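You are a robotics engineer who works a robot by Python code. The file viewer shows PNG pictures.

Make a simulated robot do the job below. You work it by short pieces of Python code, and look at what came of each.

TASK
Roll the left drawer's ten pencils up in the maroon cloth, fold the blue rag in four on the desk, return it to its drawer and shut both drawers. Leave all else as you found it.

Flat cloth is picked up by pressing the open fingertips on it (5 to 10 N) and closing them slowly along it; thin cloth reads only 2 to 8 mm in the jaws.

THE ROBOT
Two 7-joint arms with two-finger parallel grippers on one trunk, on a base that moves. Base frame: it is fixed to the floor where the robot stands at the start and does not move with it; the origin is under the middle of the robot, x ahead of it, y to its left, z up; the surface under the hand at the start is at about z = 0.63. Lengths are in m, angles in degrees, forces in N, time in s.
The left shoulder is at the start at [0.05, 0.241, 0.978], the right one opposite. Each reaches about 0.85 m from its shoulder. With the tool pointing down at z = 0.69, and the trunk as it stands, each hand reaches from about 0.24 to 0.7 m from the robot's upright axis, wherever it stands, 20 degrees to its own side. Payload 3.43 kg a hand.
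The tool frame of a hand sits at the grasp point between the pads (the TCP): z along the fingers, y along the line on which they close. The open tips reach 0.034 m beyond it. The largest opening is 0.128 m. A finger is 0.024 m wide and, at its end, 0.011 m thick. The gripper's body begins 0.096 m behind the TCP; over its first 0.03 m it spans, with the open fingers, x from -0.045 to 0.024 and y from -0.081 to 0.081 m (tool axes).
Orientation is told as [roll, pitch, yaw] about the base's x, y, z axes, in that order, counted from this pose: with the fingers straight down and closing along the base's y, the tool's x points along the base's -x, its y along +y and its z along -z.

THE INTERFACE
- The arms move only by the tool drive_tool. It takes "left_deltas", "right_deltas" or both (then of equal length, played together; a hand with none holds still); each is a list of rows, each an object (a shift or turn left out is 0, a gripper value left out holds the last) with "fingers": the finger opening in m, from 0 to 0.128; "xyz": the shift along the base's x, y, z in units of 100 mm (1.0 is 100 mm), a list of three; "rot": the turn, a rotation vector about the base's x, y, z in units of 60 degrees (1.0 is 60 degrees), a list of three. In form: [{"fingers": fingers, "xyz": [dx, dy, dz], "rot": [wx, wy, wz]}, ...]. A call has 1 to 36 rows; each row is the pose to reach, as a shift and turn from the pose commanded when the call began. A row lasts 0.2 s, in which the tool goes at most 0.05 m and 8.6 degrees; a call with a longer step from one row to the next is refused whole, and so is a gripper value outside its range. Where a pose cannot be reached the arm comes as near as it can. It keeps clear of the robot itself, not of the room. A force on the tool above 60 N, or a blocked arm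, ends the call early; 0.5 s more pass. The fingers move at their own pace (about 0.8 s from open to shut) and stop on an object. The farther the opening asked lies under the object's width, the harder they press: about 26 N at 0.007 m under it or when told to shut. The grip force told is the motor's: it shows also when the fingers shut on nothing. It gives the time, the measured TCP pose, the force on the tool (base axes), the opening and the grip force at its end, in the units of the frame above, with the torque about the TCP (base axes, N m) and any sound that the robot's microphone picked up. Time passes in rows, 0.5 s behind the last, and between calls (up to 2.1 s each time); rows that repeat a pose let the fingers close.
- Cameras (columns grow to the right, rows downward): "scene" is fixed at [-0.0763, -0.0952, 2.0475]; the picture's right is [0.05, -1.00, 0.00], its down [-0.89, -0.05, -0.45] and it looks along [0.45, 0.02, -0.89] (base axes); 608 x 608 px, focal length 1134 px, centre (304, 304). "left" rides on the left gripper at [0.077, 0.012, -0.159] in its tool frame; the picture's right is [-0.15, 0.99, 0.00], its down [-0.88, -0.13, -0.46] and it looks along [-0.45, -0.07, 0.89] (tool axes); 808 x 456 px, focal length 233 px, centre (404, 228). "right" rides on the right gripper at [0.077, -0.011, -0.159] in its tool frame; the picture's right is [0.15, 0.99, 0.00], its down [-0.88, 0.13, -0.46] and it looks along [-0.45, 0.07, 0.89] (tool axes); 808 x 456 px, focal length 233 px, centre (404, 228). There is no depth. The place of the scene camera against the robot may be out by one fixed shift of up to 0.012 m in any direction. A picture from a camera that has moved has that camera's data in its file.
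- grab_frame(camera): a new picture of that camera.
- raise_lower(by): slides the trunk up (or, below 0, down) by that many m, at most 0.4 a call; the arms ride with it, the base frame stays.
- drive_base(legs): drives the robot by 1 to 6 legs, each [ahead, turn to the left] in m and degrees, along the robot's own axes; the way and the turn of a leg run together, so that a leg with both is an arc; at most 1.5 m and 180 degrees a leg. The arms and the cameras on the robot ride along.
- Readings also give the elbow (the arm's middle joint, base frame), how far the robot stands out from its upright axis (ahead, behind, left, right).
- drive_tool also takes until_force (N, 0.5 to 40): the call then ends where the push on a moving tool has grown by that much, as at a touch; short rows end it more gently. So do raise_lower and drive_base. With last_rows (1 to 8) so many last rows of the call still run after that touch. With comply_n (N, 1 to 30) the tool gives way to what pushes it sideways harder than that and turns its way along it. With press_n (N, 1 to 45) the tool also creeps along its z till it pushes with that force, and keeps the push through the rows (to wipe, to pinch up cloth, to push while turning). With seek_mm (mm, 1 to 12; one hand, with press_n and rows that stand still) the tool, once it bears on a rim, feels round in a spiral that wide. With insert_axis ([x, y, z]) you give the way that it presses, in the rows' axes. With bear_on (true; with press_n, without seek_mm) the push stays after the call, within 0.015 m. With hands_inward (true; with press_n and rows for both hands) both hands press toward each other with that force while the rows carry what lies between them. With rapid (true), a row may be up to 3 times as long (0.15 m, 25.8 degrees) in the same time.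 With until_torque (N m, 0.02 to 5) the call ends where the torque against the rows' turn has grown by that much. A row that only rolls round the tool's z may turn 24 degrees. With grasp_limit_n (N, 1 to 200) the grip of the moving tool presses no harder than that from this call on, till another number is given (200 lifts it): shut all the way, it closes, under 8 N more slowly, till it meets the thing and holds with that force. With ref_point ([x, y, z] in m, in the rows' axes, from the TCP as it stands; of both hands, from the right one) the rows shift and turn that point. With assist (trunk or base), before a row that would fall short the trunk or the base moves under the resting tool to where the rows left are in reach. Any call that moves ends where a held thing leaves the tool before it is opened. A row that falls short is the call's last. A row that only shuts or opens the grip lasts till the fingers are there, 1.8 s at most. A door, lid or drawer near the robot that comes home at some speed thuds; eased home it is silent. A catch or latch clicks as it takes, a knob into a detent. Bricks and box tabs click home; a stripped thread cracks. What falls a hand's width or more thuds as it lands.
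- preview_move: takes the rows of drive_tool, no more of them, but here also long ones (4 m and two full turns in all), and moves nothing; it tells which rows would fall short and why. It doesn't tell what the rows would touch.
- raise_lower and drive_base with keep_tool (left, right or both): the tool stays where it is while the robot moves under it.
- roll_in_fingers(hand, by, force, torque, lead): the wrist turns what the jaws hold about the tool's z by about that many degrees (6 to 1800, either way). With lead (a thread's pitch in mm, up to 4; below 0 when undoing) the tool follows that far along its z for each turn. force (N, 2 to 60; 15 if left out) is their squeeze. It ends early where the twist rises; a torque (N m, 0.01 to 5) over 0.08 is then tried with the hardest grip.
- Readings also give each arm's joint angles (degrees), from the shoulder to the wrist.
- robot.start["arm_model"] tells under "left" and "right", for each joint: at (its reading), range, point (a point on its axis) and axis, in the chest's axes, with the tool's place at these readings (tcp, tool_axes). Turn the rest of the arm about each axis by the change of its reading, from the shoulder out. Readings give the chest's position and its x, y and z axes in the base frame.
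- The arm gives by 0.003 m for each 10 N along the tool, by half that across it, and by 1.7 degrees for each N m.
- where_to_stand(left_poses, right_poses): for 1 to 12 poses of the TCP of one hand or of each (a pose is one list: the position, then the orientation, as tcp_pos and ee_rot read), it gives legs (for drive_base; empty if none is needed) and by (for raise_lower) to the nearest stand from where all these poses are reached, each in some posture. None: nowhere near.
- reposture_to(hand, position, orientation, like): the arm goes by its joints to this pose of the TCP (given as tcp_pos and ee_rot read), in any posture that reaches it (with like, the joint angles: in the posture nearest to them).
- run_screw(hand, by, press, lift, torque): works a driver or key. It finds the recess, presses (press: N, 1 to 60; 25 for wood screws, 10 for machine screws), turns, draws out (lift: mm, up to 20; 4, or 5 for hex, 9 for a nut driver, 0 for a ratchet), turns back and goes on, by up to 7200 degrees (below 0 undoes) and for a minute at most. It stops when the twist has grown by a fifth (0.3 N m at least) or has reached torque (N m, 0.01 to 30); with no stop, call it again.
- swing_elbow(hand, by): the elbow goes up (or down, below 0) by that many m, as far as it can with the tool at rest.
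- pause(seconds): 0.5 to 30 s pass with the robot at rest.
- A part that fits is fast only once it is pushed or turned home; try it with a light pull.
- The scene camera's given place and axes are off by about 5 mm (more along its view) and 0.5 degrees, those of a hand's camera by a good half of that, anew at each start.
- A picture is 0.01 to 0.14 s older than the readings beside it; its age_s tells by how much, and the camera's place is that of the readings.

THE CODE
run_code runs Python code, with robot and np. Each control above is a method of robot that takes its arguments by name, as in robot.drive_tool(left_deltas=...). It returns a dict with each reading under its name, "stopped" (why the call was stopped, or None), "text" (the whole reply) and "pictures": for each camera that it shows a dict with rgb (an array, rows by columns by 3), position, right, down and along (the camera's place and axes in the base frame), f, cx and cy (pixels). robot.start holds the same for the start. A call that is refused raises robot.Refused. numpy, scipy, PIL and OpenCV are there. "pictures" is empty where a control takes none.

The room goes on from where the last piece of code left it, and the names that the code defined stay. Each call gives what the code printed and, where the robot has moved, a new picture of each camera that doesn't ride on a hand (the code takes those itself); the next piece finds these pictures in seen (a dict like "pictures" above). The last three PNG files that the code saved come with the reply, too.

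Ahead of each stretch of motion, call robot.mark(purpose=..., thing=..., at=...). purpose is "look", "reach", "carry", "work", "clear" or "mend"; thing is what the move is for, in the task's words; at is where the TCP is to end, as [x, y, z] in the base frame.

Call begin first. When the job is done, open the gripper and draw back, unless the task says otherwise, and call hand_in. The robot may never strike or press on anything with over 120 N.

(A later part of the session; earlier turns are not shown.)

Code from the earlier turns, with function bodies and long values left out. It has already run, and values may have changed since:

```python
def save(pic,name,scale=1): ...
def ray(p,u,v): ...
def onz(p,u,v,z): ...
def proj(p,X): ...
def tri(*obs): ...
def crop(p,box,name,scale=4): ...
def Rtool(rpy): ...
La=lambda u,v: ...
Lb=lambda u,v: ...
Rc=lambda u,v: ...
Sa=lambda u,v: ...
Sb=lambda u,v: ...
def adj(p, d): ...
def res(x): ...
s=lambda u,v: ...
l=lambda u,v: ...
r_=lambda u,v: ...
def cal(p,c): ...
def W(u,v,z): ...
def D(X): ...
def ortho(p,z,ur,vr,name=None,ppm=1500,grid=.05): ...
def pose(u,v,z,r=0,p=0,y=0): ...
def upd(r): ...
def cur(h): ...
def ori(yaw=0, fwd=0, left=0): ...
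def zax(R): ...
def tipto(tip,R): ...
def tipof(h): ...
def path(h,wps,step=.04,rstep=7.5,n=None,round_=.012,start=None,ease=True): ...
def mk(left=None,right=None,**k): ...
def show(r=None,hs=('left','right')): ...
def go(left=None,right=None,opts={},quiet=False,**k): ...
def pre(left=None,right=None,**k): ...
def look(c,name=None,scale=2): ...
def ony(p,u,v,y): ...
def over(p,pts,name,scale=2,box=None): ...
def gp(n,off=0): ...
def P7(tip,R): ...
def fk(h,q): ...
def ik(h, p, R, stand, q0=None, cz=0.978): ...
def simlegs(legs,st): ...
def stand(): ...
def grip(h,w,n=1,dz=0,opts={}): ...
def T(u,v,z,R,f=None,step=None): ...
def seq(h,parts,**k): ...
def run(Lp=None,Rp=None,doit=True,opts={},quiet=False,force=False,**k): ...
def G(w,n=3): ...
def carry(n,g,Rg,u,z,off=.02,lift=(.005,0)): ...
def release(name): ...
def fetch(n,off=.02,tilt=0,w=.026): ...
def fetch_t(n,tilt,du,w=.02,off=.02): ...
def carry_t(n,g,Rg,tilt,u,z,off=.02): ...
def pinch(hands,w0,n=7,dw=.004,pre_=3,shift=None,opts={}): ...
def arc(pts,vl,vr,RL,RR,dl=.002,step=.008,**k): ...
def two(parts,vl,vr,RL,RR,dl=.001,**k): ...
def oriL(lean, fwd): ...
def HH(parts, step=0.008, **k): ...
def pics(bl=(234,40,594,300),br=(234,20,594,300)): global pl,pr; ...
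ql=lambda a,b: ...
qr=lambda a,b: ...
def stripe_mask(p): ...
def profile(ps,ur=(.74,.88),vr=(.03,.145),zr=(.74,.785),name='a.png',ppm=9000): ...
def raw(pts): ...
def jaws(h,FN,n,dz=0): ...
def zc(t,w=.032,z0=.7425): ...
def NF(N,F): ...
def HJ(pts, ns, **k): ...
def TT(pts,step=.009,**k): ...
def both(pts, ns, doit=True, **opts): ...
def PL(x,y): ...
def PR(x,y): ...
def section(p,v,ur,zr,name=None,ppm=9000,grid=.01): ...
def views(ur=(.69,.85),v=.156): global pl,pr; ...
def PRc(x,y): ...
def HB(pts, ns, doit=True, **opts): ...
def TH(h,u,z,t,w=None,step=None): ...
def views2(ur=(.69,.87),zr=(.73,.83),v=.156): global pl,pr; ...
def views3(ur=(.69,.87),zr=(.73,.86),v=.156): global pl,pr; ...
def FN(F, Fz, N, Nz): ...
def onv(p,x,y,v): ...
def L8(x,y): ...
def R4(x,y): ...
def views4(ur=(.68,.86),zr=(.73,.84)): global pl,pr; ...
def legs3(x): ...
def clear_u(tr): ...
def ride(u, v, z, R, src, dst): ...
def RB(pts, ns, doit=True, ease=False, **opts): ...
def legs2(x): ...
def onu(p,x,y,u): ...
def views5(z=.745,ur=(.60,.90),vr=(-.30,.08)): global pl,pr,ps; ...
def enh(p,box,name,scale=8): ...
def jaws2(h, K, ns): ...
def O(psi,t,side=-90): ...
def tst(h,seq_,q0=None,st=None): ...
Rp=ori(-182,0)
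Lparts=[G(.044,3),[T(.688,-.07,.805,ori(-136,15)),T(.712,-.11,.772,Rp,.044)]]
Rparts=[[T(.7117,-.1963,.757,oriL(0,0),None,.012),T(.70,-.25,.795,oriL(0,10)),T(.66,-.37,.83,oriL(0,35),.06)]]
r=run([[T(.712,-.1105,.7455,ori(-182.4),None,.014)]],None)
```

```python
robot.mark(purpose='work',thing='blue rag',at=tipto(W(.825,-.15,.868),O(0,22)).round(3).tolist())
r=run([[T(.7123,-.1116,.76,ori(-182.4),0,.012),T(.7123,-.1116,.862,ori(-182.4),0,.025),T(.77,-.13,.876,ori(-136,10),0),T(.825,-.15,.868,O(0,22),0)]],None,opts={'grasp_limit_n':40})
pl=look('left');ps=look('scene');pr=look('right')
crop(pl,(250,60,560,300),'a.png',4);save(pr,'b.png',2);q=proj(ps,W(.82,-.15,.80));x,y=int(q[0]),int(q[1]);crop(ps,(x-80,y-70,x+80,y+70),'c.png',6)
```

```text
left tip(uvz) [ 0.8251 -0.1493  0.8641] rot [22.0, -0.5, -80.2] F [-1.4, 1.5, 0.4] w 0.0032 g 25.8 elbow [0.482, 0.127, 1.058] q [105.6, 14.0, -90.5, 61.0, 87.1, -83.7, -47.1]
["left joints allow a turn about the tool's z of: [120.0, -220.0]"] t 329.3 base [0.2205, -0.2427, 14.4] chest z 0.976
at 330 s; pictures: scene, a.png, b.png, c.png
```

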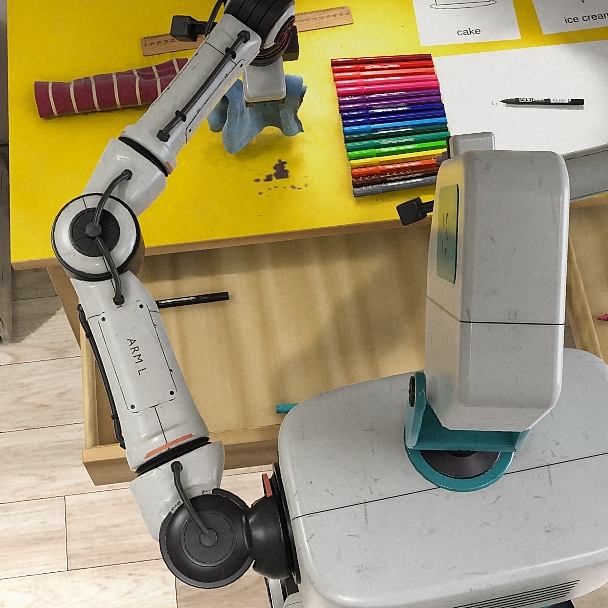

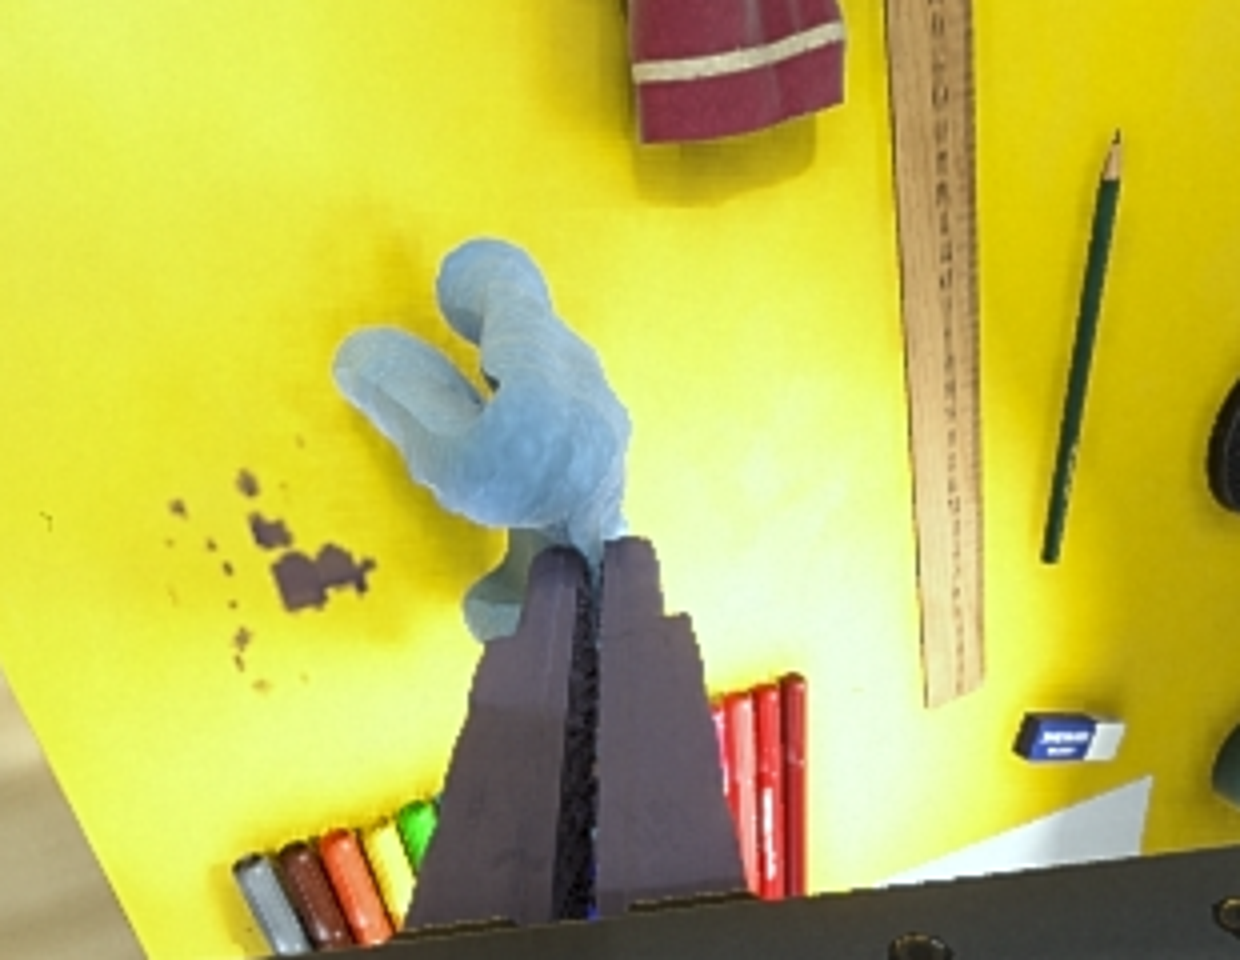

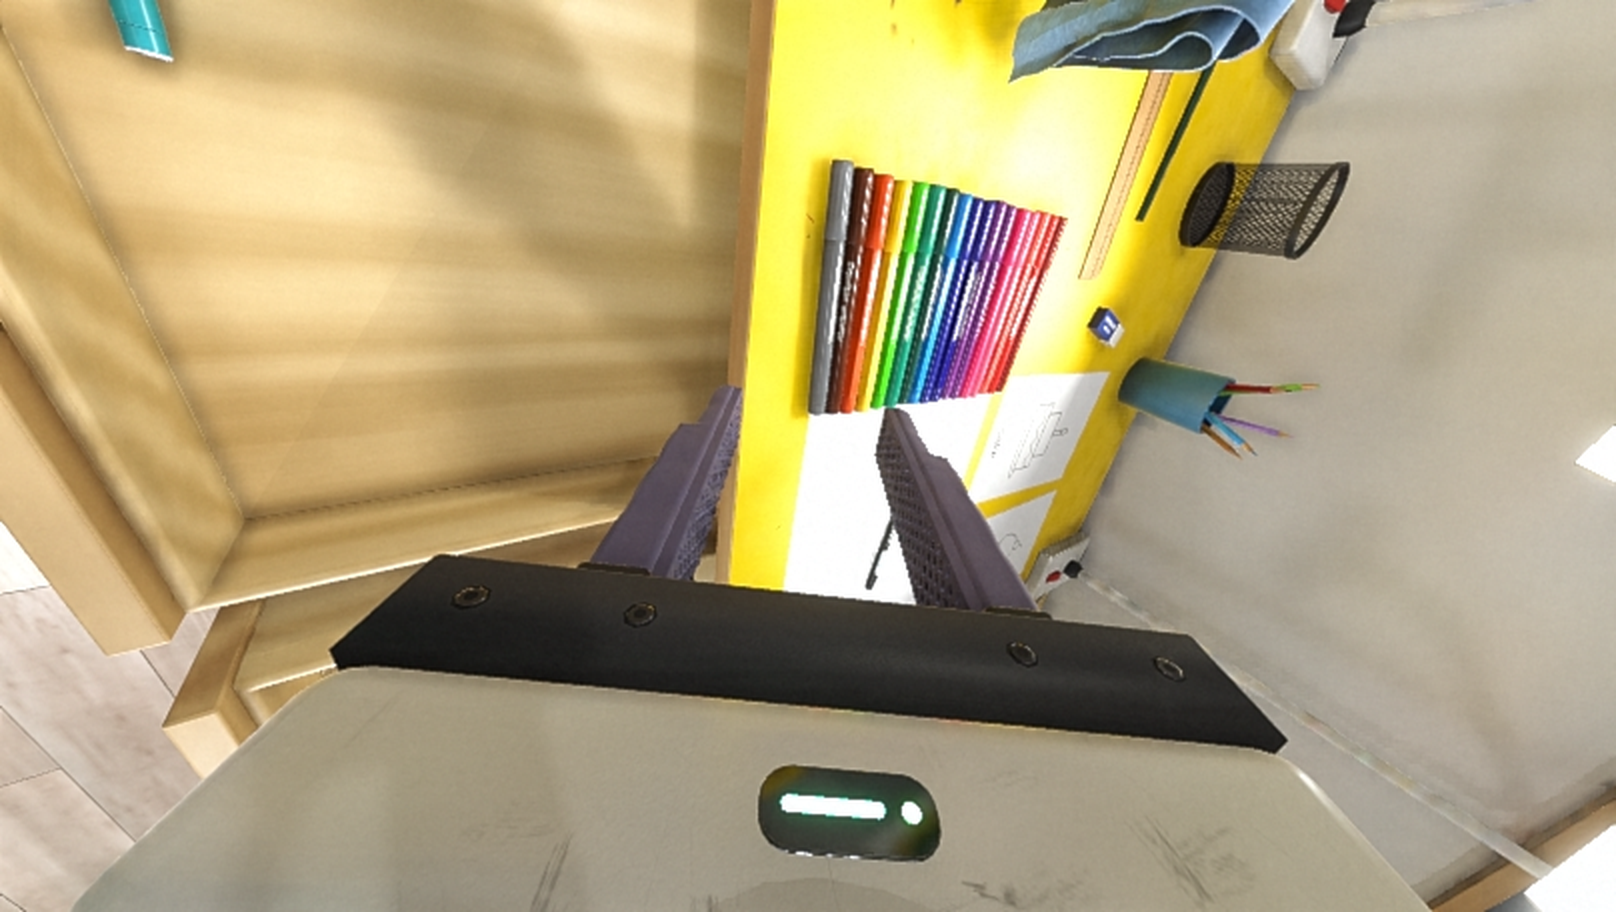

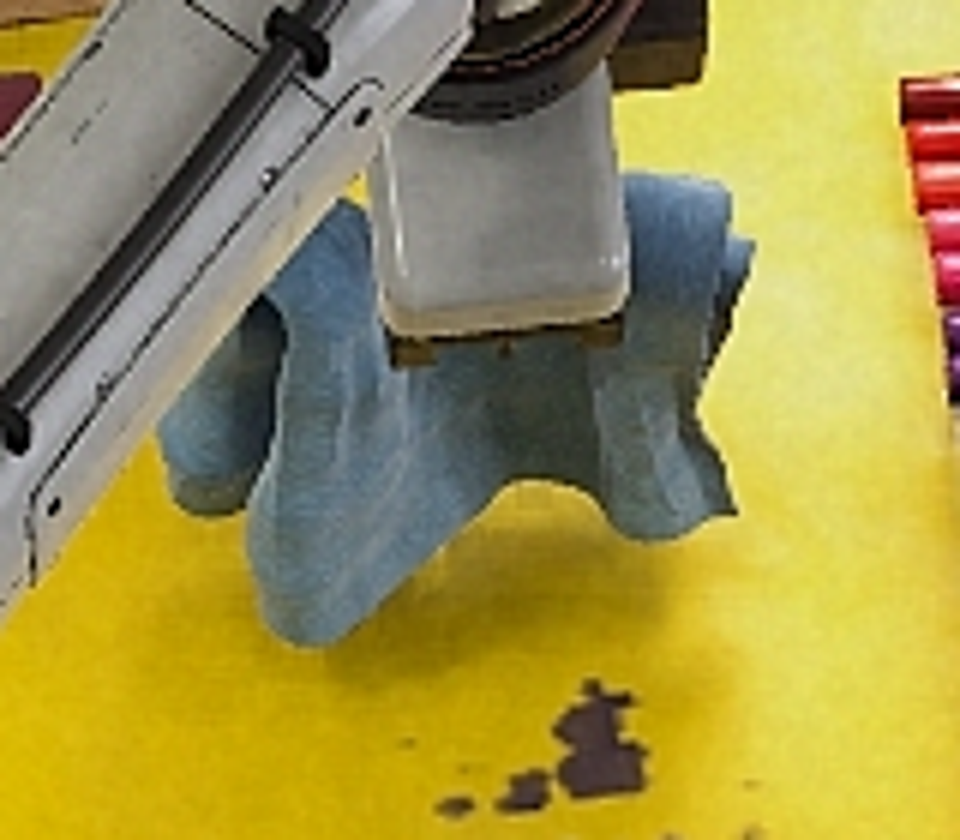

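```python
x0,y0=x-80,y-70
def S(a,b): return (x0+a/6,y0+b/6)
def Lc(a,b): return (250+a/4,60+b/4)
print('near-left',[D(t) if i==0 else t for i,t in enumerate(tri((ps,*S(300,630)),(pl,*Lc(350,355))))])
print('far-left',[D(t) if i==0 else t for i,t in enumerate(tri((ps,*S(200,490)),(pl,*Lc(475,265))))])
print('near-right loop',[D(t) if i==0 else t for i,t in enumerate(tri((ps,*S(655,535)),(pl,*Lc(470,615))))])
print('near-right corner',[D(t) if i==0 else t for i,t in enumerate(tri((ps,*S(737,513)),(pr,1010/2,80/2)))])
crop(pr,(480,0,680,70),'b.png',7)
```

```text
near-left [array([ 0.7952039 , -0.10294975,  0.7626    ]), [0.0011, 0.0011]]
far-left [array([ 0.83504457, -0.08489369,  0.7648    ]), [0.0003, 0.0003]]
near-right loop [array([ 0.81083891, -0.18704229,  0.7634    ]), [0.0002, 0.0002]]
near-right corner [array([ 0.81452578, -0.20586852,  0.7623    ]), [0.0006, 0.0006]]
at 330 s; pictures: b.png
```

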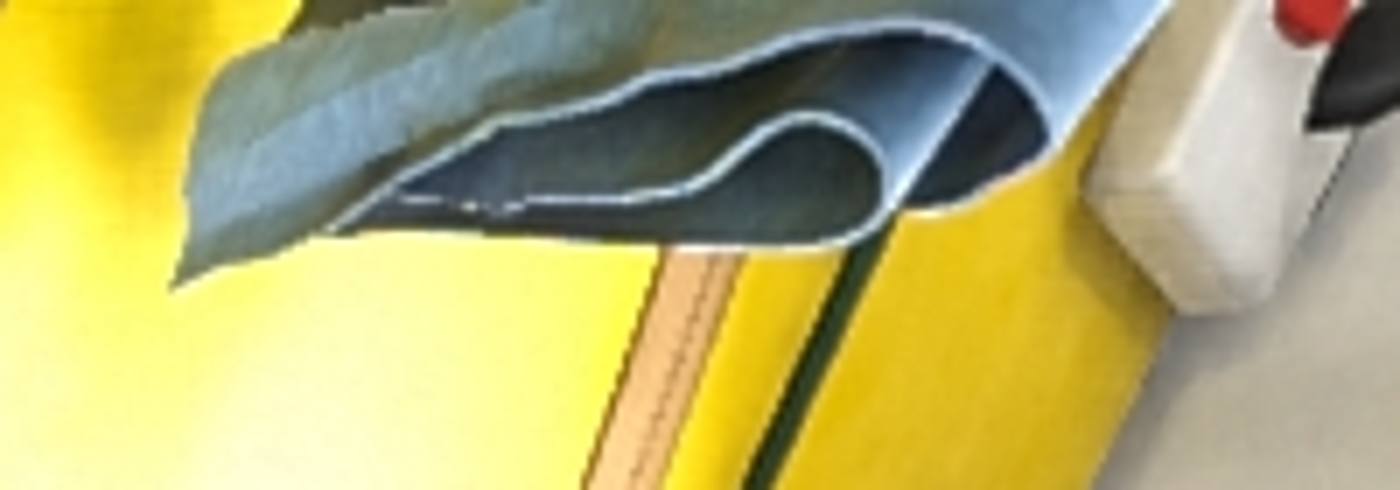

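```python
robot.mark(purpose='work',thing='blue rag',at=tipto(W(.70,-.15,.758),O(0,56)).round(3).tolist())
v=-.15
r=run([[T(.842,v,.845,O(0,22)),T(.80,v,.837,O(0,24)),T(.765,v,.82,O(0,32)),T(.735,v,.796,O(0,43)),T(.712,v,.771,O(0,52)),T(.70,v,.759,O(0,56))]],None,step=.014,round_=.005)
views5(.748,(.62,.90),(-.30,0.0))
```

```text
left tip(uvz) [ 0.6995 -0.15    0.7593] rot [55.7, 0.1, -80.0] F [1.7, 2.2, 2.4] w 0.0032 g 26.6 elbow [0.432, 0.218, 0.991] q [94.5, 33.5, -108.7, 129.0, 26.3, -82.8, 13.1]
["left joints allow a turn about the tool's z of: [220.0, -240.0]"] t 333.5 base [0.2205, -0.2427, 14.4] chest z 0.9766
at 334 s; pictures: scene, os.png, ol.png, or.png
```

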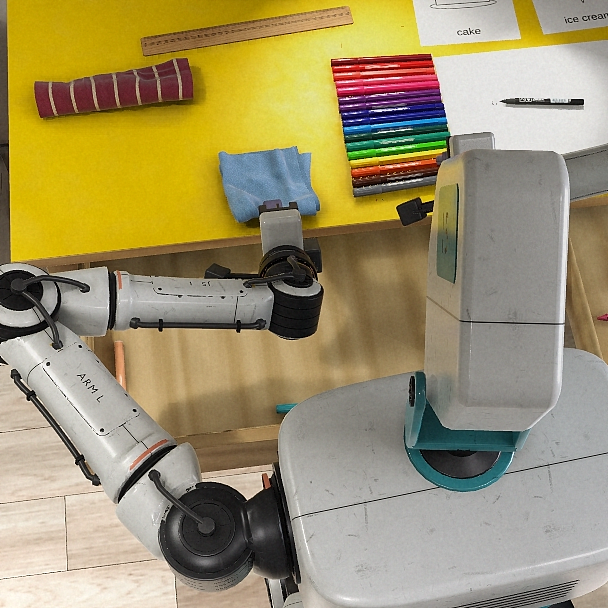

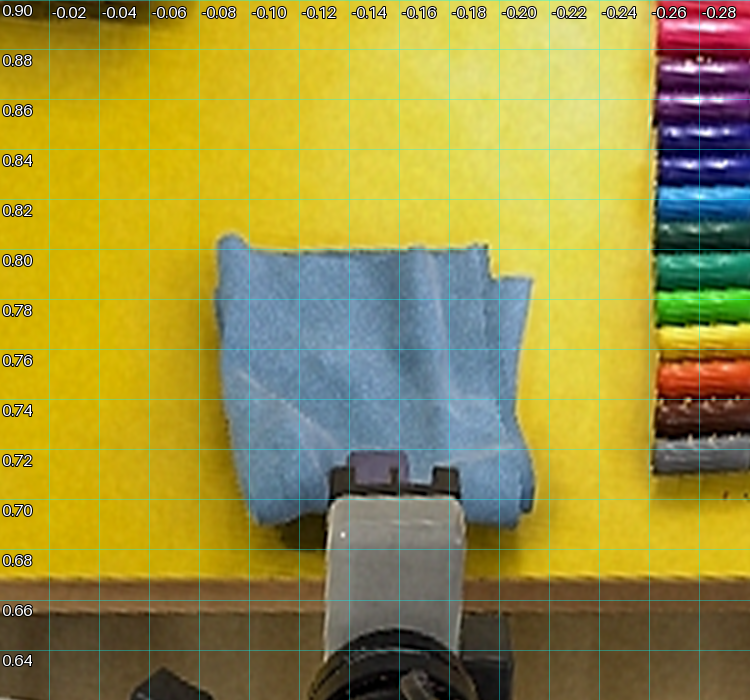

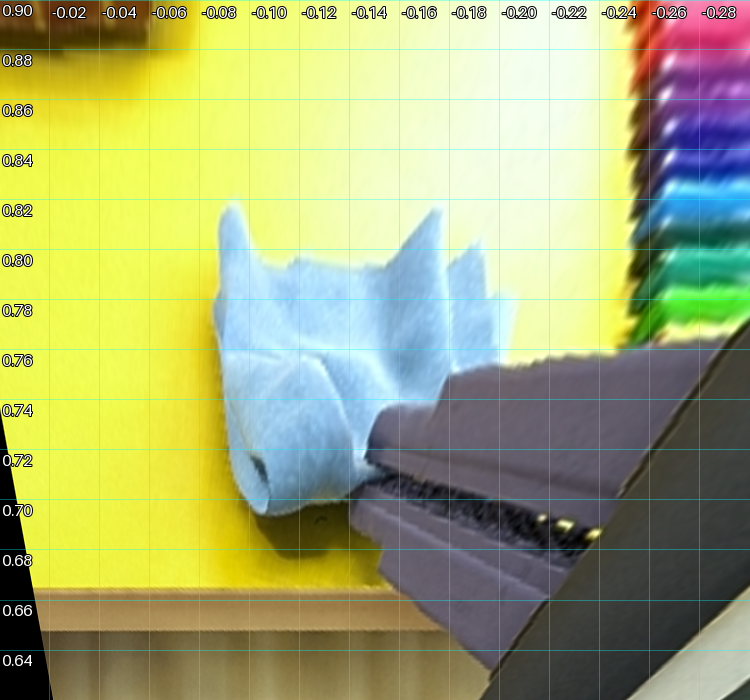

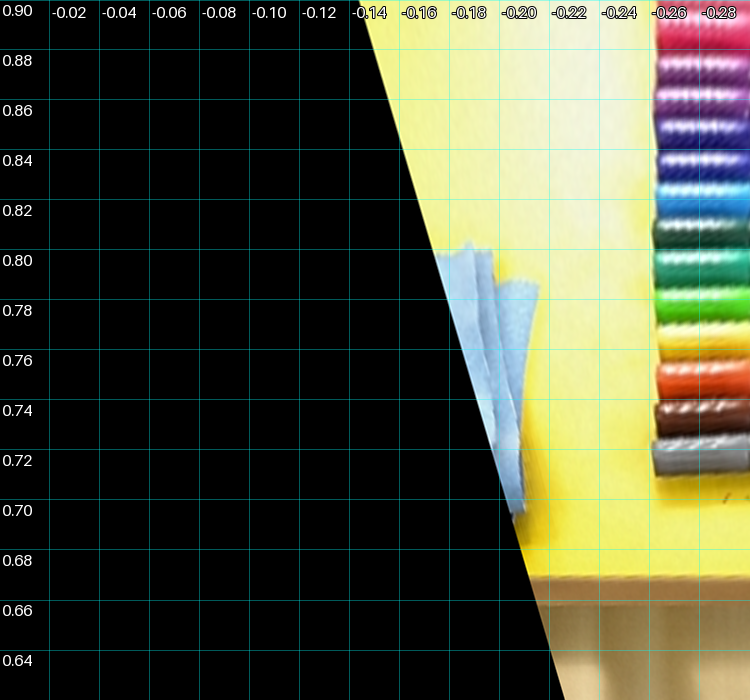

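```python
robot.mark(purpose='clear',thing='blue rag',at=(cur('left')[0]+W(-.05,0,.035)).round(3).tolist())
rows=raw([(.003,.004,.018),(.007,.011,.034),(.007,.012,.036),(0,.012),(-.012,.012),(-.028,.016),(-.042,.026),(-.05,.035)])
r=upd(robot.drive_tool(left_deltas=rows));show(r,['left'])
pl=look('left');ps=look('scene');pr=look('right')
ortho(ps,.748,(.64,.86),(-.28,-.03),'os.png',ppm=4000,grid=.02)
q=proj(pl,W(.74,-.15,.75));x,y=int(q[0]),int(q[1]);crop(pl,(x-90,y-80,x+90,y+80),'a.png',6)
```

```text
left tip(uvz) [ 0.6493 -0.1502  0.7944] rot [56.0, 0.1, -80.0] F [1.6, 2.8, -0.8] w 0.0362 g 0.0 elbow [0.429, 0.219, 1.01] q [98.5, 34.1, -105.3, 139.8, 31.9, -91.9, 16.0]
["left joints allow a turn about the tool's z of: [240.0, -240.0]"] t 335.6 base [0.2205, -0.2427, 14.4] chest z 0.9753
at 336 s; pictures: scene, os.png, a.png
```

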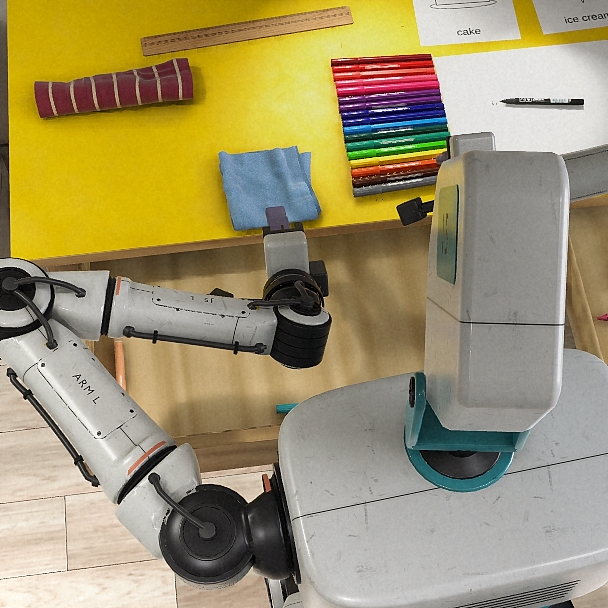

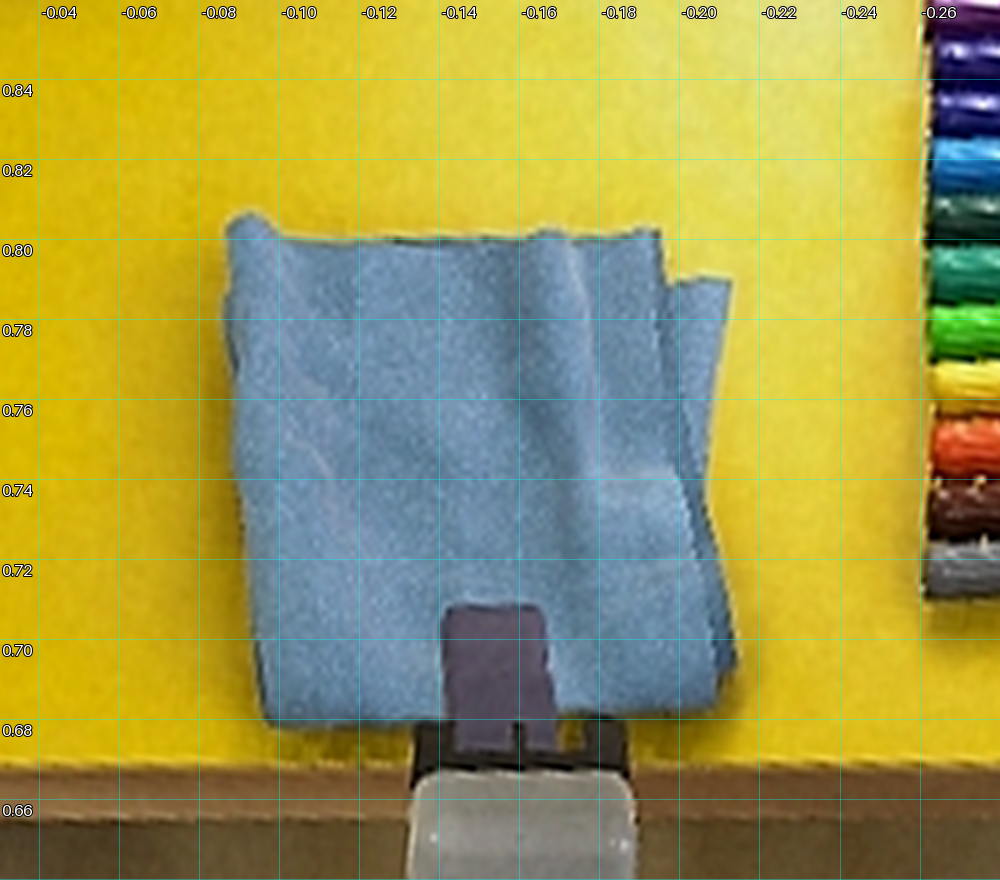

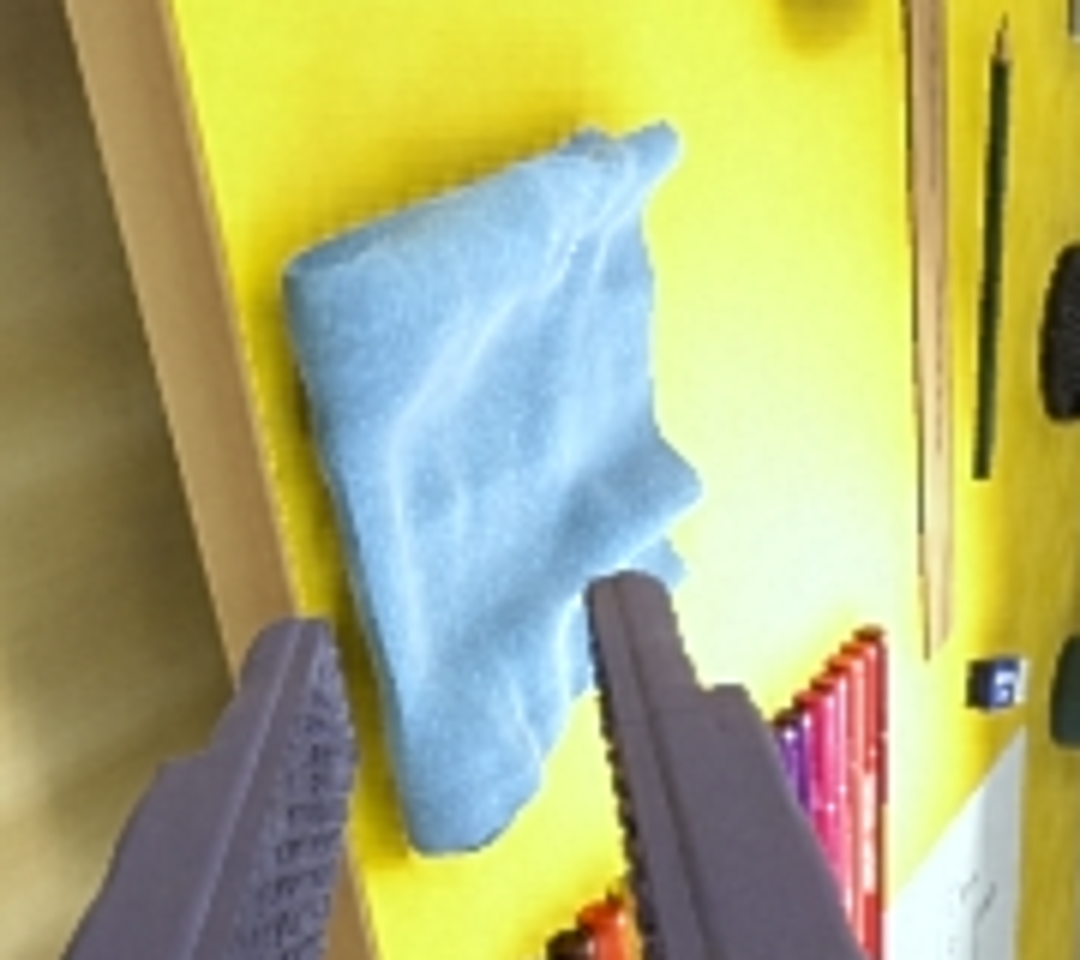

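```python
xl,yl=x-90,y-80
def so(a,b,z=.748,ur=(.64,.86),vr=(-.28,-.03),ppm=4000): return proj(ps,W(ur[1]-b/ppm,vr[1]-a/ppm,z))
for a,b in [((268,722),(288,275)),((715,700),(420,848)),((250,215),(672,130)),((550,232),(700,490))]:
    X,e=tri((ps,*so(*a)),(pl,xl+b[0]/6,yl+b[1]/6));print(D(X).round(4),e)
for v,t in [(-.188,0),(-.188,10),(-.188,20),(-.12,10),(-.12,20),(-.05,20),(-.05,30)]:
    print(v,t);run([[T(.56,0.02,.82,ori(-135,25)),T(.40,v+.03,.77,ori(-180,t)),T(.38,v,.695,ori(-180,t)),T(.52,v,.695,ori(-180,25)),T(.66,v,.695,ori(-180,40))]],None,doit=False)
```

```text
[ 0.6824 -0.0973  0.743 ] [0.0002, 0.0002]
[ 0.6854 -0.2094  0.7459] [0.0008, 0.0008]
[ 0.8017 -0.0906  0.7547] [0.0019, 0.0019]
[ 0.7941 -0.1671  0.7589] [0.0004, 0.0004]
-0.188 0
PREVIEW {'left': 25} every row is in reach
-0.188 10
PREVIEW {'left': 25} left hand would fall short: row 11, 12, 13, 14, 15, 16, 17, 18, 19, 20 (row 11: joint 4 at its end (1 is at the shoulder); short by 0.029 m and 6.0 degrees; another posture of the arm reaches the last pose; with assist the robot looks for a place from which the rows are in reach)
-0.188 20
PREVIEW {'left': 25} left hand would fall short: row 10, 11, 12, 13, 14, 15, 16, 17, 18, 19, 20, 21 (row 10: joint 4 at its end (1 is at the shoulder); short by 0.018 m and 3.0 degrees; another posture of the arm reaches the last pose; with assist the robot looks for a place from which the rows are in reach)
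-0.12 10
PREVIEW {'left': 25} left hand would fall short: row 11, 12, 13, 14, 15, 16, 17, 18, 19, 20, 21 (row 11: joint 4 at its end (1 is at the shoulder); short by 0.021 m and 5.0 degrees; another posture of the arm reaches the last pose; with assist the robot looks for a place from which the rows are in reach)
-0.12 20
PREVIEW {'left': 25} left hand would fall short: row 10, 11, 12, 13, 14, 15, 16, 17, 18, 19, 20, 21, 22 (row 10: joint 4 at its end (1 is at the shoulder); short by 0.012 m and 2.0 degrees; another posture of the arm reaches the last pose; with assist the robot looks for a place from which the rows are in reach)
-0.05 20
PREVIEW {'left': 25} left hand would fall short: row 10, 11, 12, 13, 14, 15, 16, 17, 18, 19, 20, 21, 22 (row 10: joint 4 at its end (1 is at the shoulder); short by 0.008 m and 2.0 degrees; another posture of the arm reaches the last pose; with assist the robot looks for a place from which the rows are in reach)
-0.05 30
PREVIEW {'left': 25} left hand would fall short: row 10, 11, 12, 13, 14, 15, 16, 17, 18, 19, 20, 21, 22 (row 10: joint 4 at its end (1 is at the shoulder); short by 0.02 m and 5.0 degrees; another posture of the arm reaches the last pose; with assist the robot looks for a place from which the rows are in reach)
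at 336 s; pictures: scene
```

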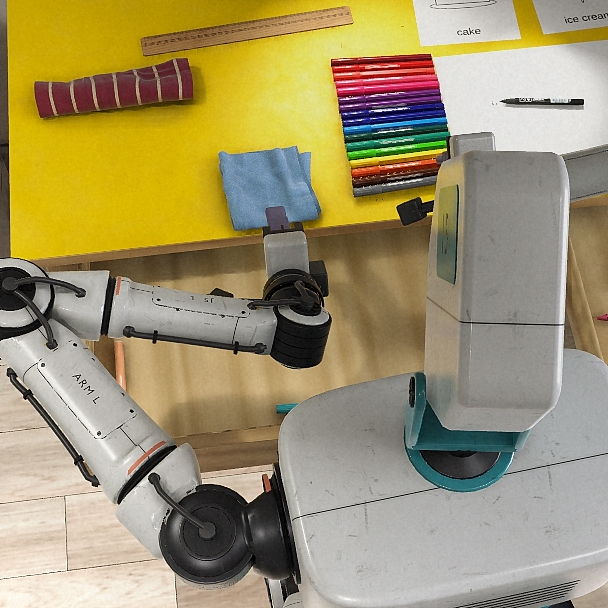

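```python
def TU(ua,v,za,w,t,psi=0,step=None,f=True):
    c,s_=np.cos(np.radians(t)),np.sin(np.radians(t))
    return T(ua-w/2*c,v,za-w/2*s_,O(psi,t),w if f else None,step)
Lparts=[[T(.62,-.05,.82,ori(-105,42)),T(.52,.10,.82,ori(-180,5),.0)]]
Rparts=[G(.075,5),[TU(.70,-.24,.815,.075,45),TU(.708,-.153,.778,.075,50),TU(.711,-.153,.756,.075,50,step=.015),TU(.711,-.153,.7425,.075,50,step=.007)]]
robot.mark(purpose='reach',thing='blue rag',at=Rparts[-1][-1][0].round(3).tolist())
r=run(Lparts,Rparts,round_=.008)
if r:
    pr=look('right');ps=look('scene');q=proj(pr,W(.72,-.15,.75));x,y=int(q[0]),int(q[1]);crop(pr,(x-110,y-90,x+110,y+90),'a.png',5)
    ortho(ps,.748,(.62,.86),(-.28,-.03),'os.png',ppm=3500,grid=.02)
```

```text
left tip(uvz) [0.5202 0.1002 0.8198] rot [-0.2, 5.1, -170.0] F [1.2, 0.5, 0.6] w 0.0 g 19.8 elbow [0.208, 0.308, 1.015] q [120.9, 78.1, -101.2, 120.3, 101.9, -99.3, -141.7]
right tip(uvz) [ 0.687  -0.153   0.7141] rot [50.1, 0.1, -79.8] F [-1.1, -0.2, 2.8] w 0.0752 g 0.7 elbow [0.59, -0.309, 1.042] q [104.7, -13.3, -118.4, 95.0, -125.1, 80.0, 33.8]
["left joints allow a turn about the tool's z of: [30.0, -310.0]", "right joints allow a turn about the tool's z of: [170.0, -30.0]"] t 339.5 base [0.2205, -0.2427, 14.4] chest z 0.9758
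at 339 s; pictures: scene, a.png, os.png
```

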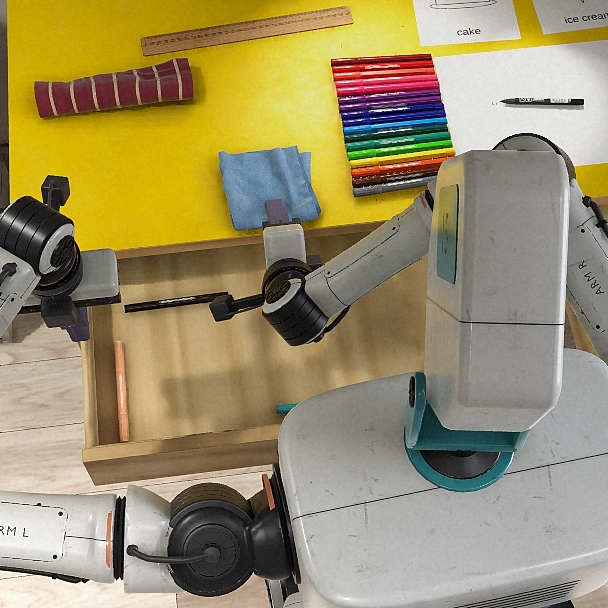

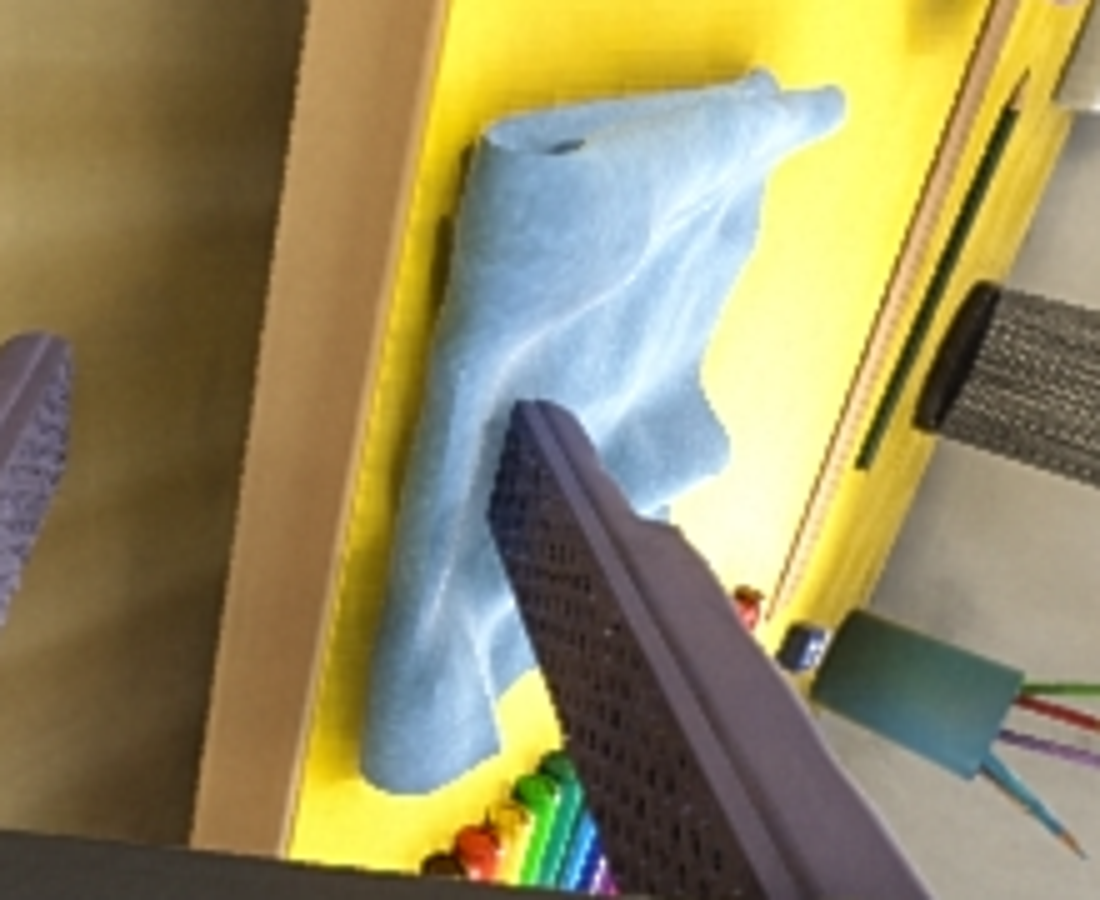

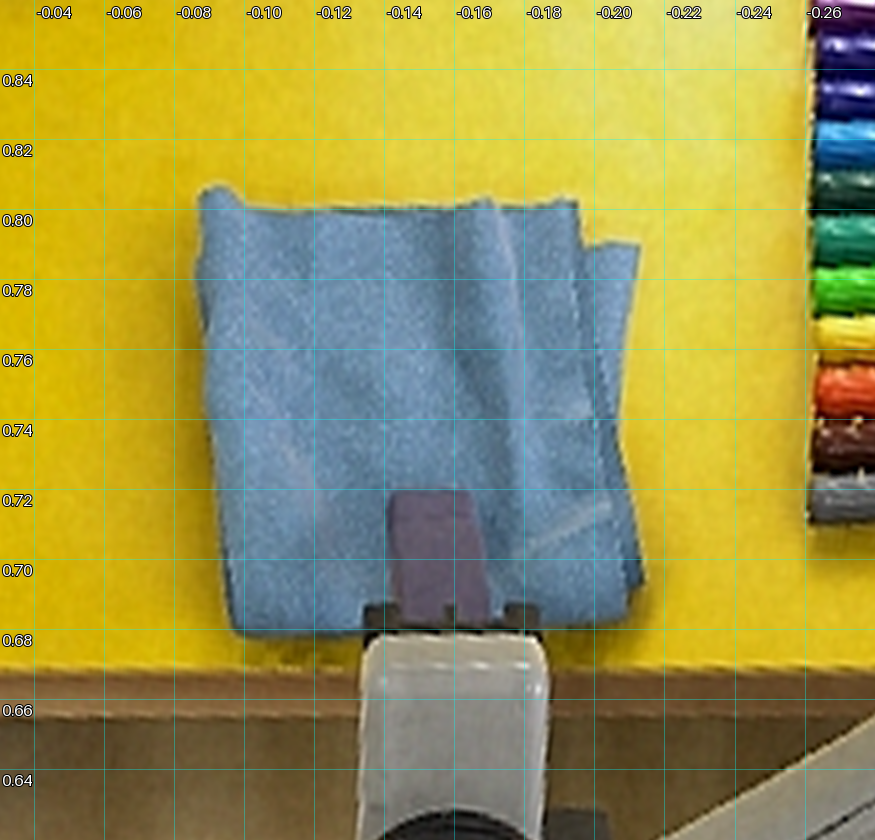

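```python
def rowsto(h,Ts):
    p0,Rs=cur(h);out=[]
    for t in Ts:
        row={'xyz':((t[0]-p0)*10).round(5).tolist(),'rot':(np.degrees((t[1]*Rs.inv()).as_rotvec())/60).round(5).tolist()}
        if t[2] is not None: row['fingers']=float(t[2])
        out.append(row)
    return out
Ts=[TU(u,-.153,.742,.075,50) for u in (.708,.701,.692,.683,.677,.6745)]
for w,wf in [(.075,.06),(.06,.044),(.044,.028),(.028,.015),(.015,.006),(.006,0),(.004,0),(.004,0)]:
    t=TU(.674,-.153,.7435 if w>.02 else .7455,w,50);Ts.append((t[0],t[1],wf))
rows=rowsto('right',Ts);print(robot.preview_move(right_deltas=rows)['text'])
robot.mark(purpose='reach',thing='blue rag',at=Ts[-1][0].round(3).tolist())
r=upd(robot.drive_tool(right_deltas=rows,grasp_limit_n=15));show(r,['right'])
pr=look('right');ps=look('scene');q=proj(pr,W(.70,-.15,.75));x,y=int(q[0]),int(q[1]);crop(pr,(x-110,y-90,x+110,y+90),'a.png',5)
ortho(ps,.748,(.60,.84),(-.28,-.03),'os.png',ppm=3500,grid=.02);
```

```text
every row is in reach
right tip(uvz) [ 0.6721 -0.1529  0.7434] rot [49.8, -0.2, -79.7] F [-1.5, 0.1, -0.6] w 0.0308 g 0.1 elbow [0.594, -0.3179, 1.048] q [105.3, -11.3, -112.4, 98.1, -124.2, 85.4, 31.0]
["right joints allow a turn about the tool's z of: [170.0, -60.0]"] t 342.8 base [0.2205, -0.2427, 14.4] chest z 0.9763
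at 344 s; pictures: scene, a.png, os.png
```

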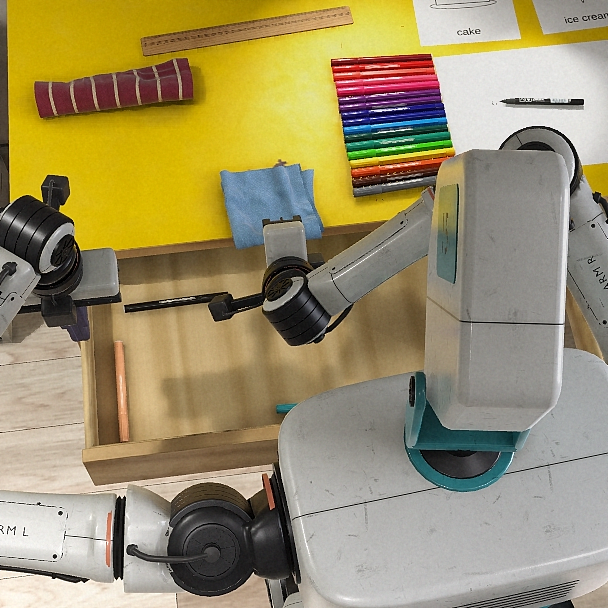

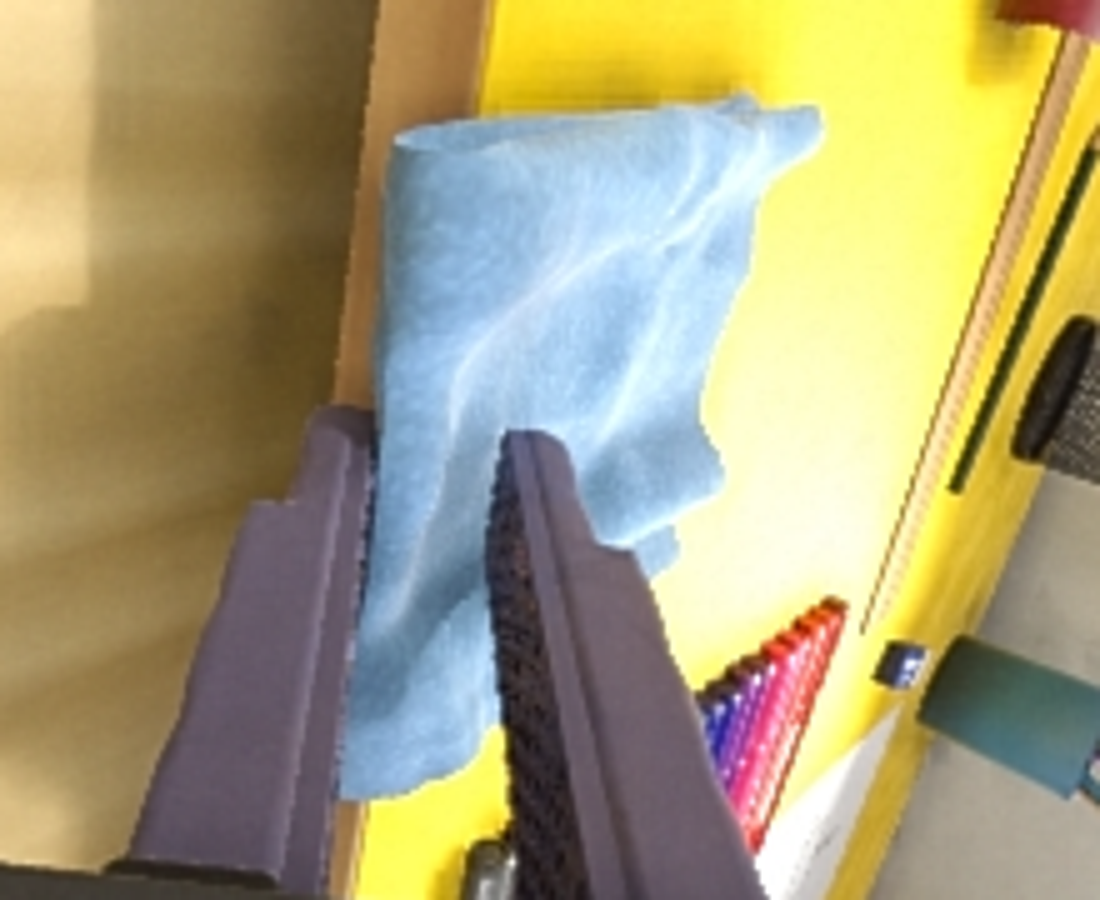

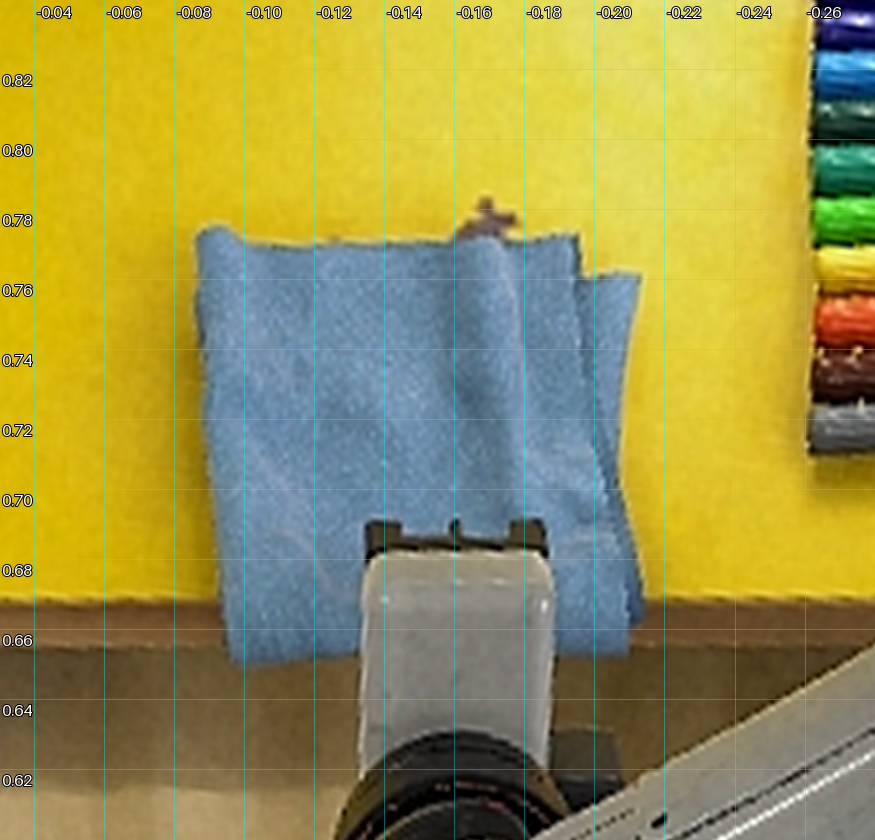

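```python
pr=look('right');q=proj(pr,W(.70,-.15,.75));x,y=int(q[0]),int(q[1]);crop(pr,(x-90,y-80,x+90,y+80),'a.png',6)
def dr(v0=-1.0,u0=.56,side=-90):
    return [[T(.68,-.155,.775,O(0,45),0,.015),T(.70,-.17,.87,O(0,22),0,.03),T(.64,-.40,.915,O(-20,8),0),T(.58,-.75,.90,O(-60,3),0),T(u0,v0-.06,.80,O(-90,12),0)]]
run(None,dr(),doit=False)
```

```text
PREVIEW {'right': 31} every row is in reach
at 344 s; pictures: scene, a.png
```

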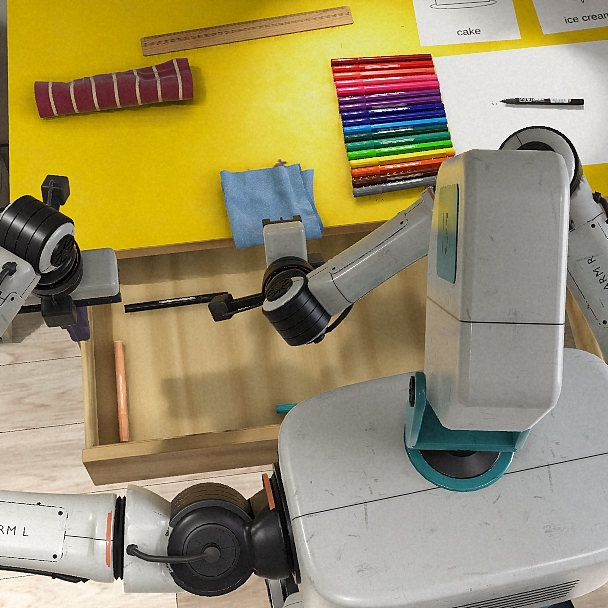

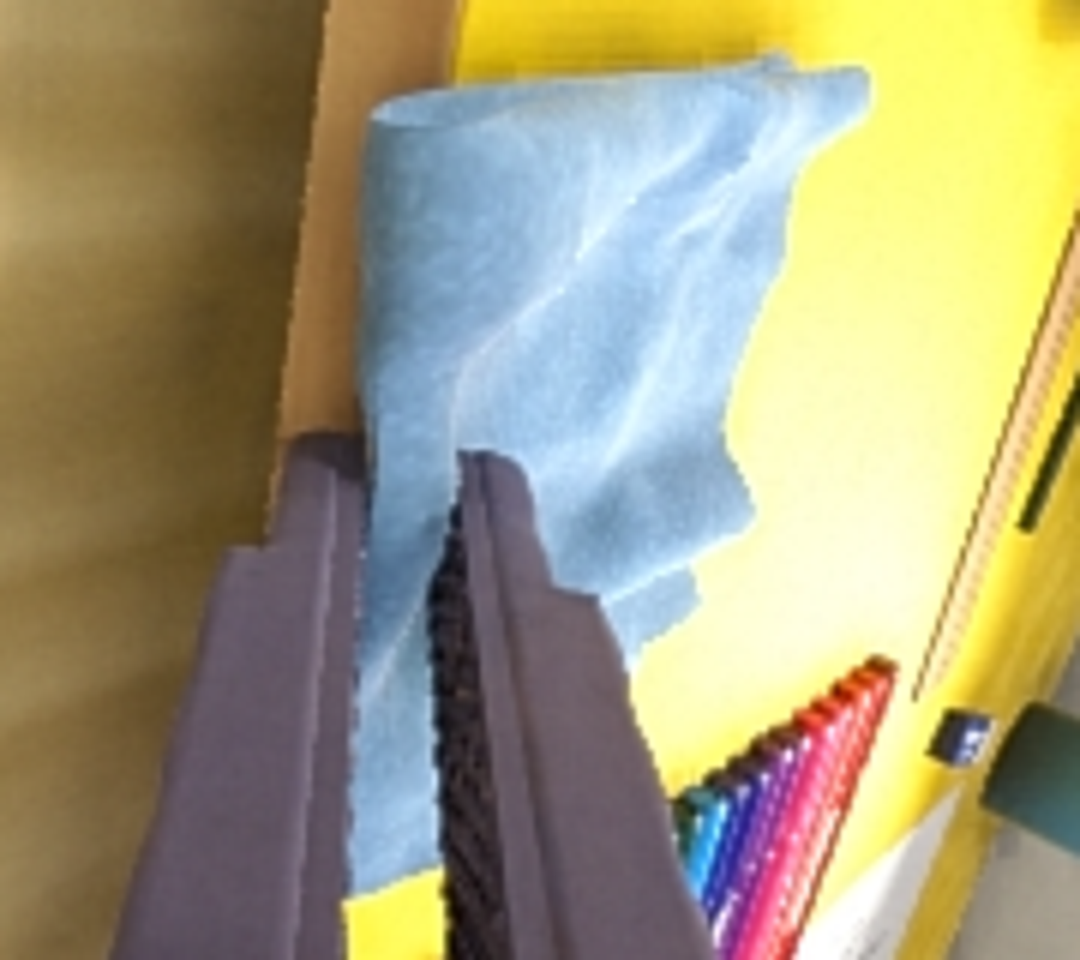

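```python
r=upd(robot.drive_tool(right_deltas=[{'xyz':[0,0,0],'fingers':0}],grasp_limit_n=40));show(r,['right'])
pr=look('right');ps=look('scene');crop(pr,(x-90,y-80,x+90,y+80),'a.png',6)
ortho(ps,.748,(.60,.84),(-.28,-.03),'os.png',ppm=3500,grid=.02);
```

```text
right tip(uvz) [ 0.6721 -0.1529  0.7438] rot [49.9, -0.2, -79.7] F [-1.2, 0.1, 0.3] w 0.004 g 5.7 elbow [0.594, -0.3179, 1.048] q [105.3, -11.3, -112.4, 98.2, -124.2, 85.4, 31.0]
["right joints allow a turn about the tool's z of: [170.0, -60.0]"] t 343.9 base [0.2205, -0.2427, 14.4] chest z 0.9763
at 344 s; pictures: scene, a.png, os.png
```

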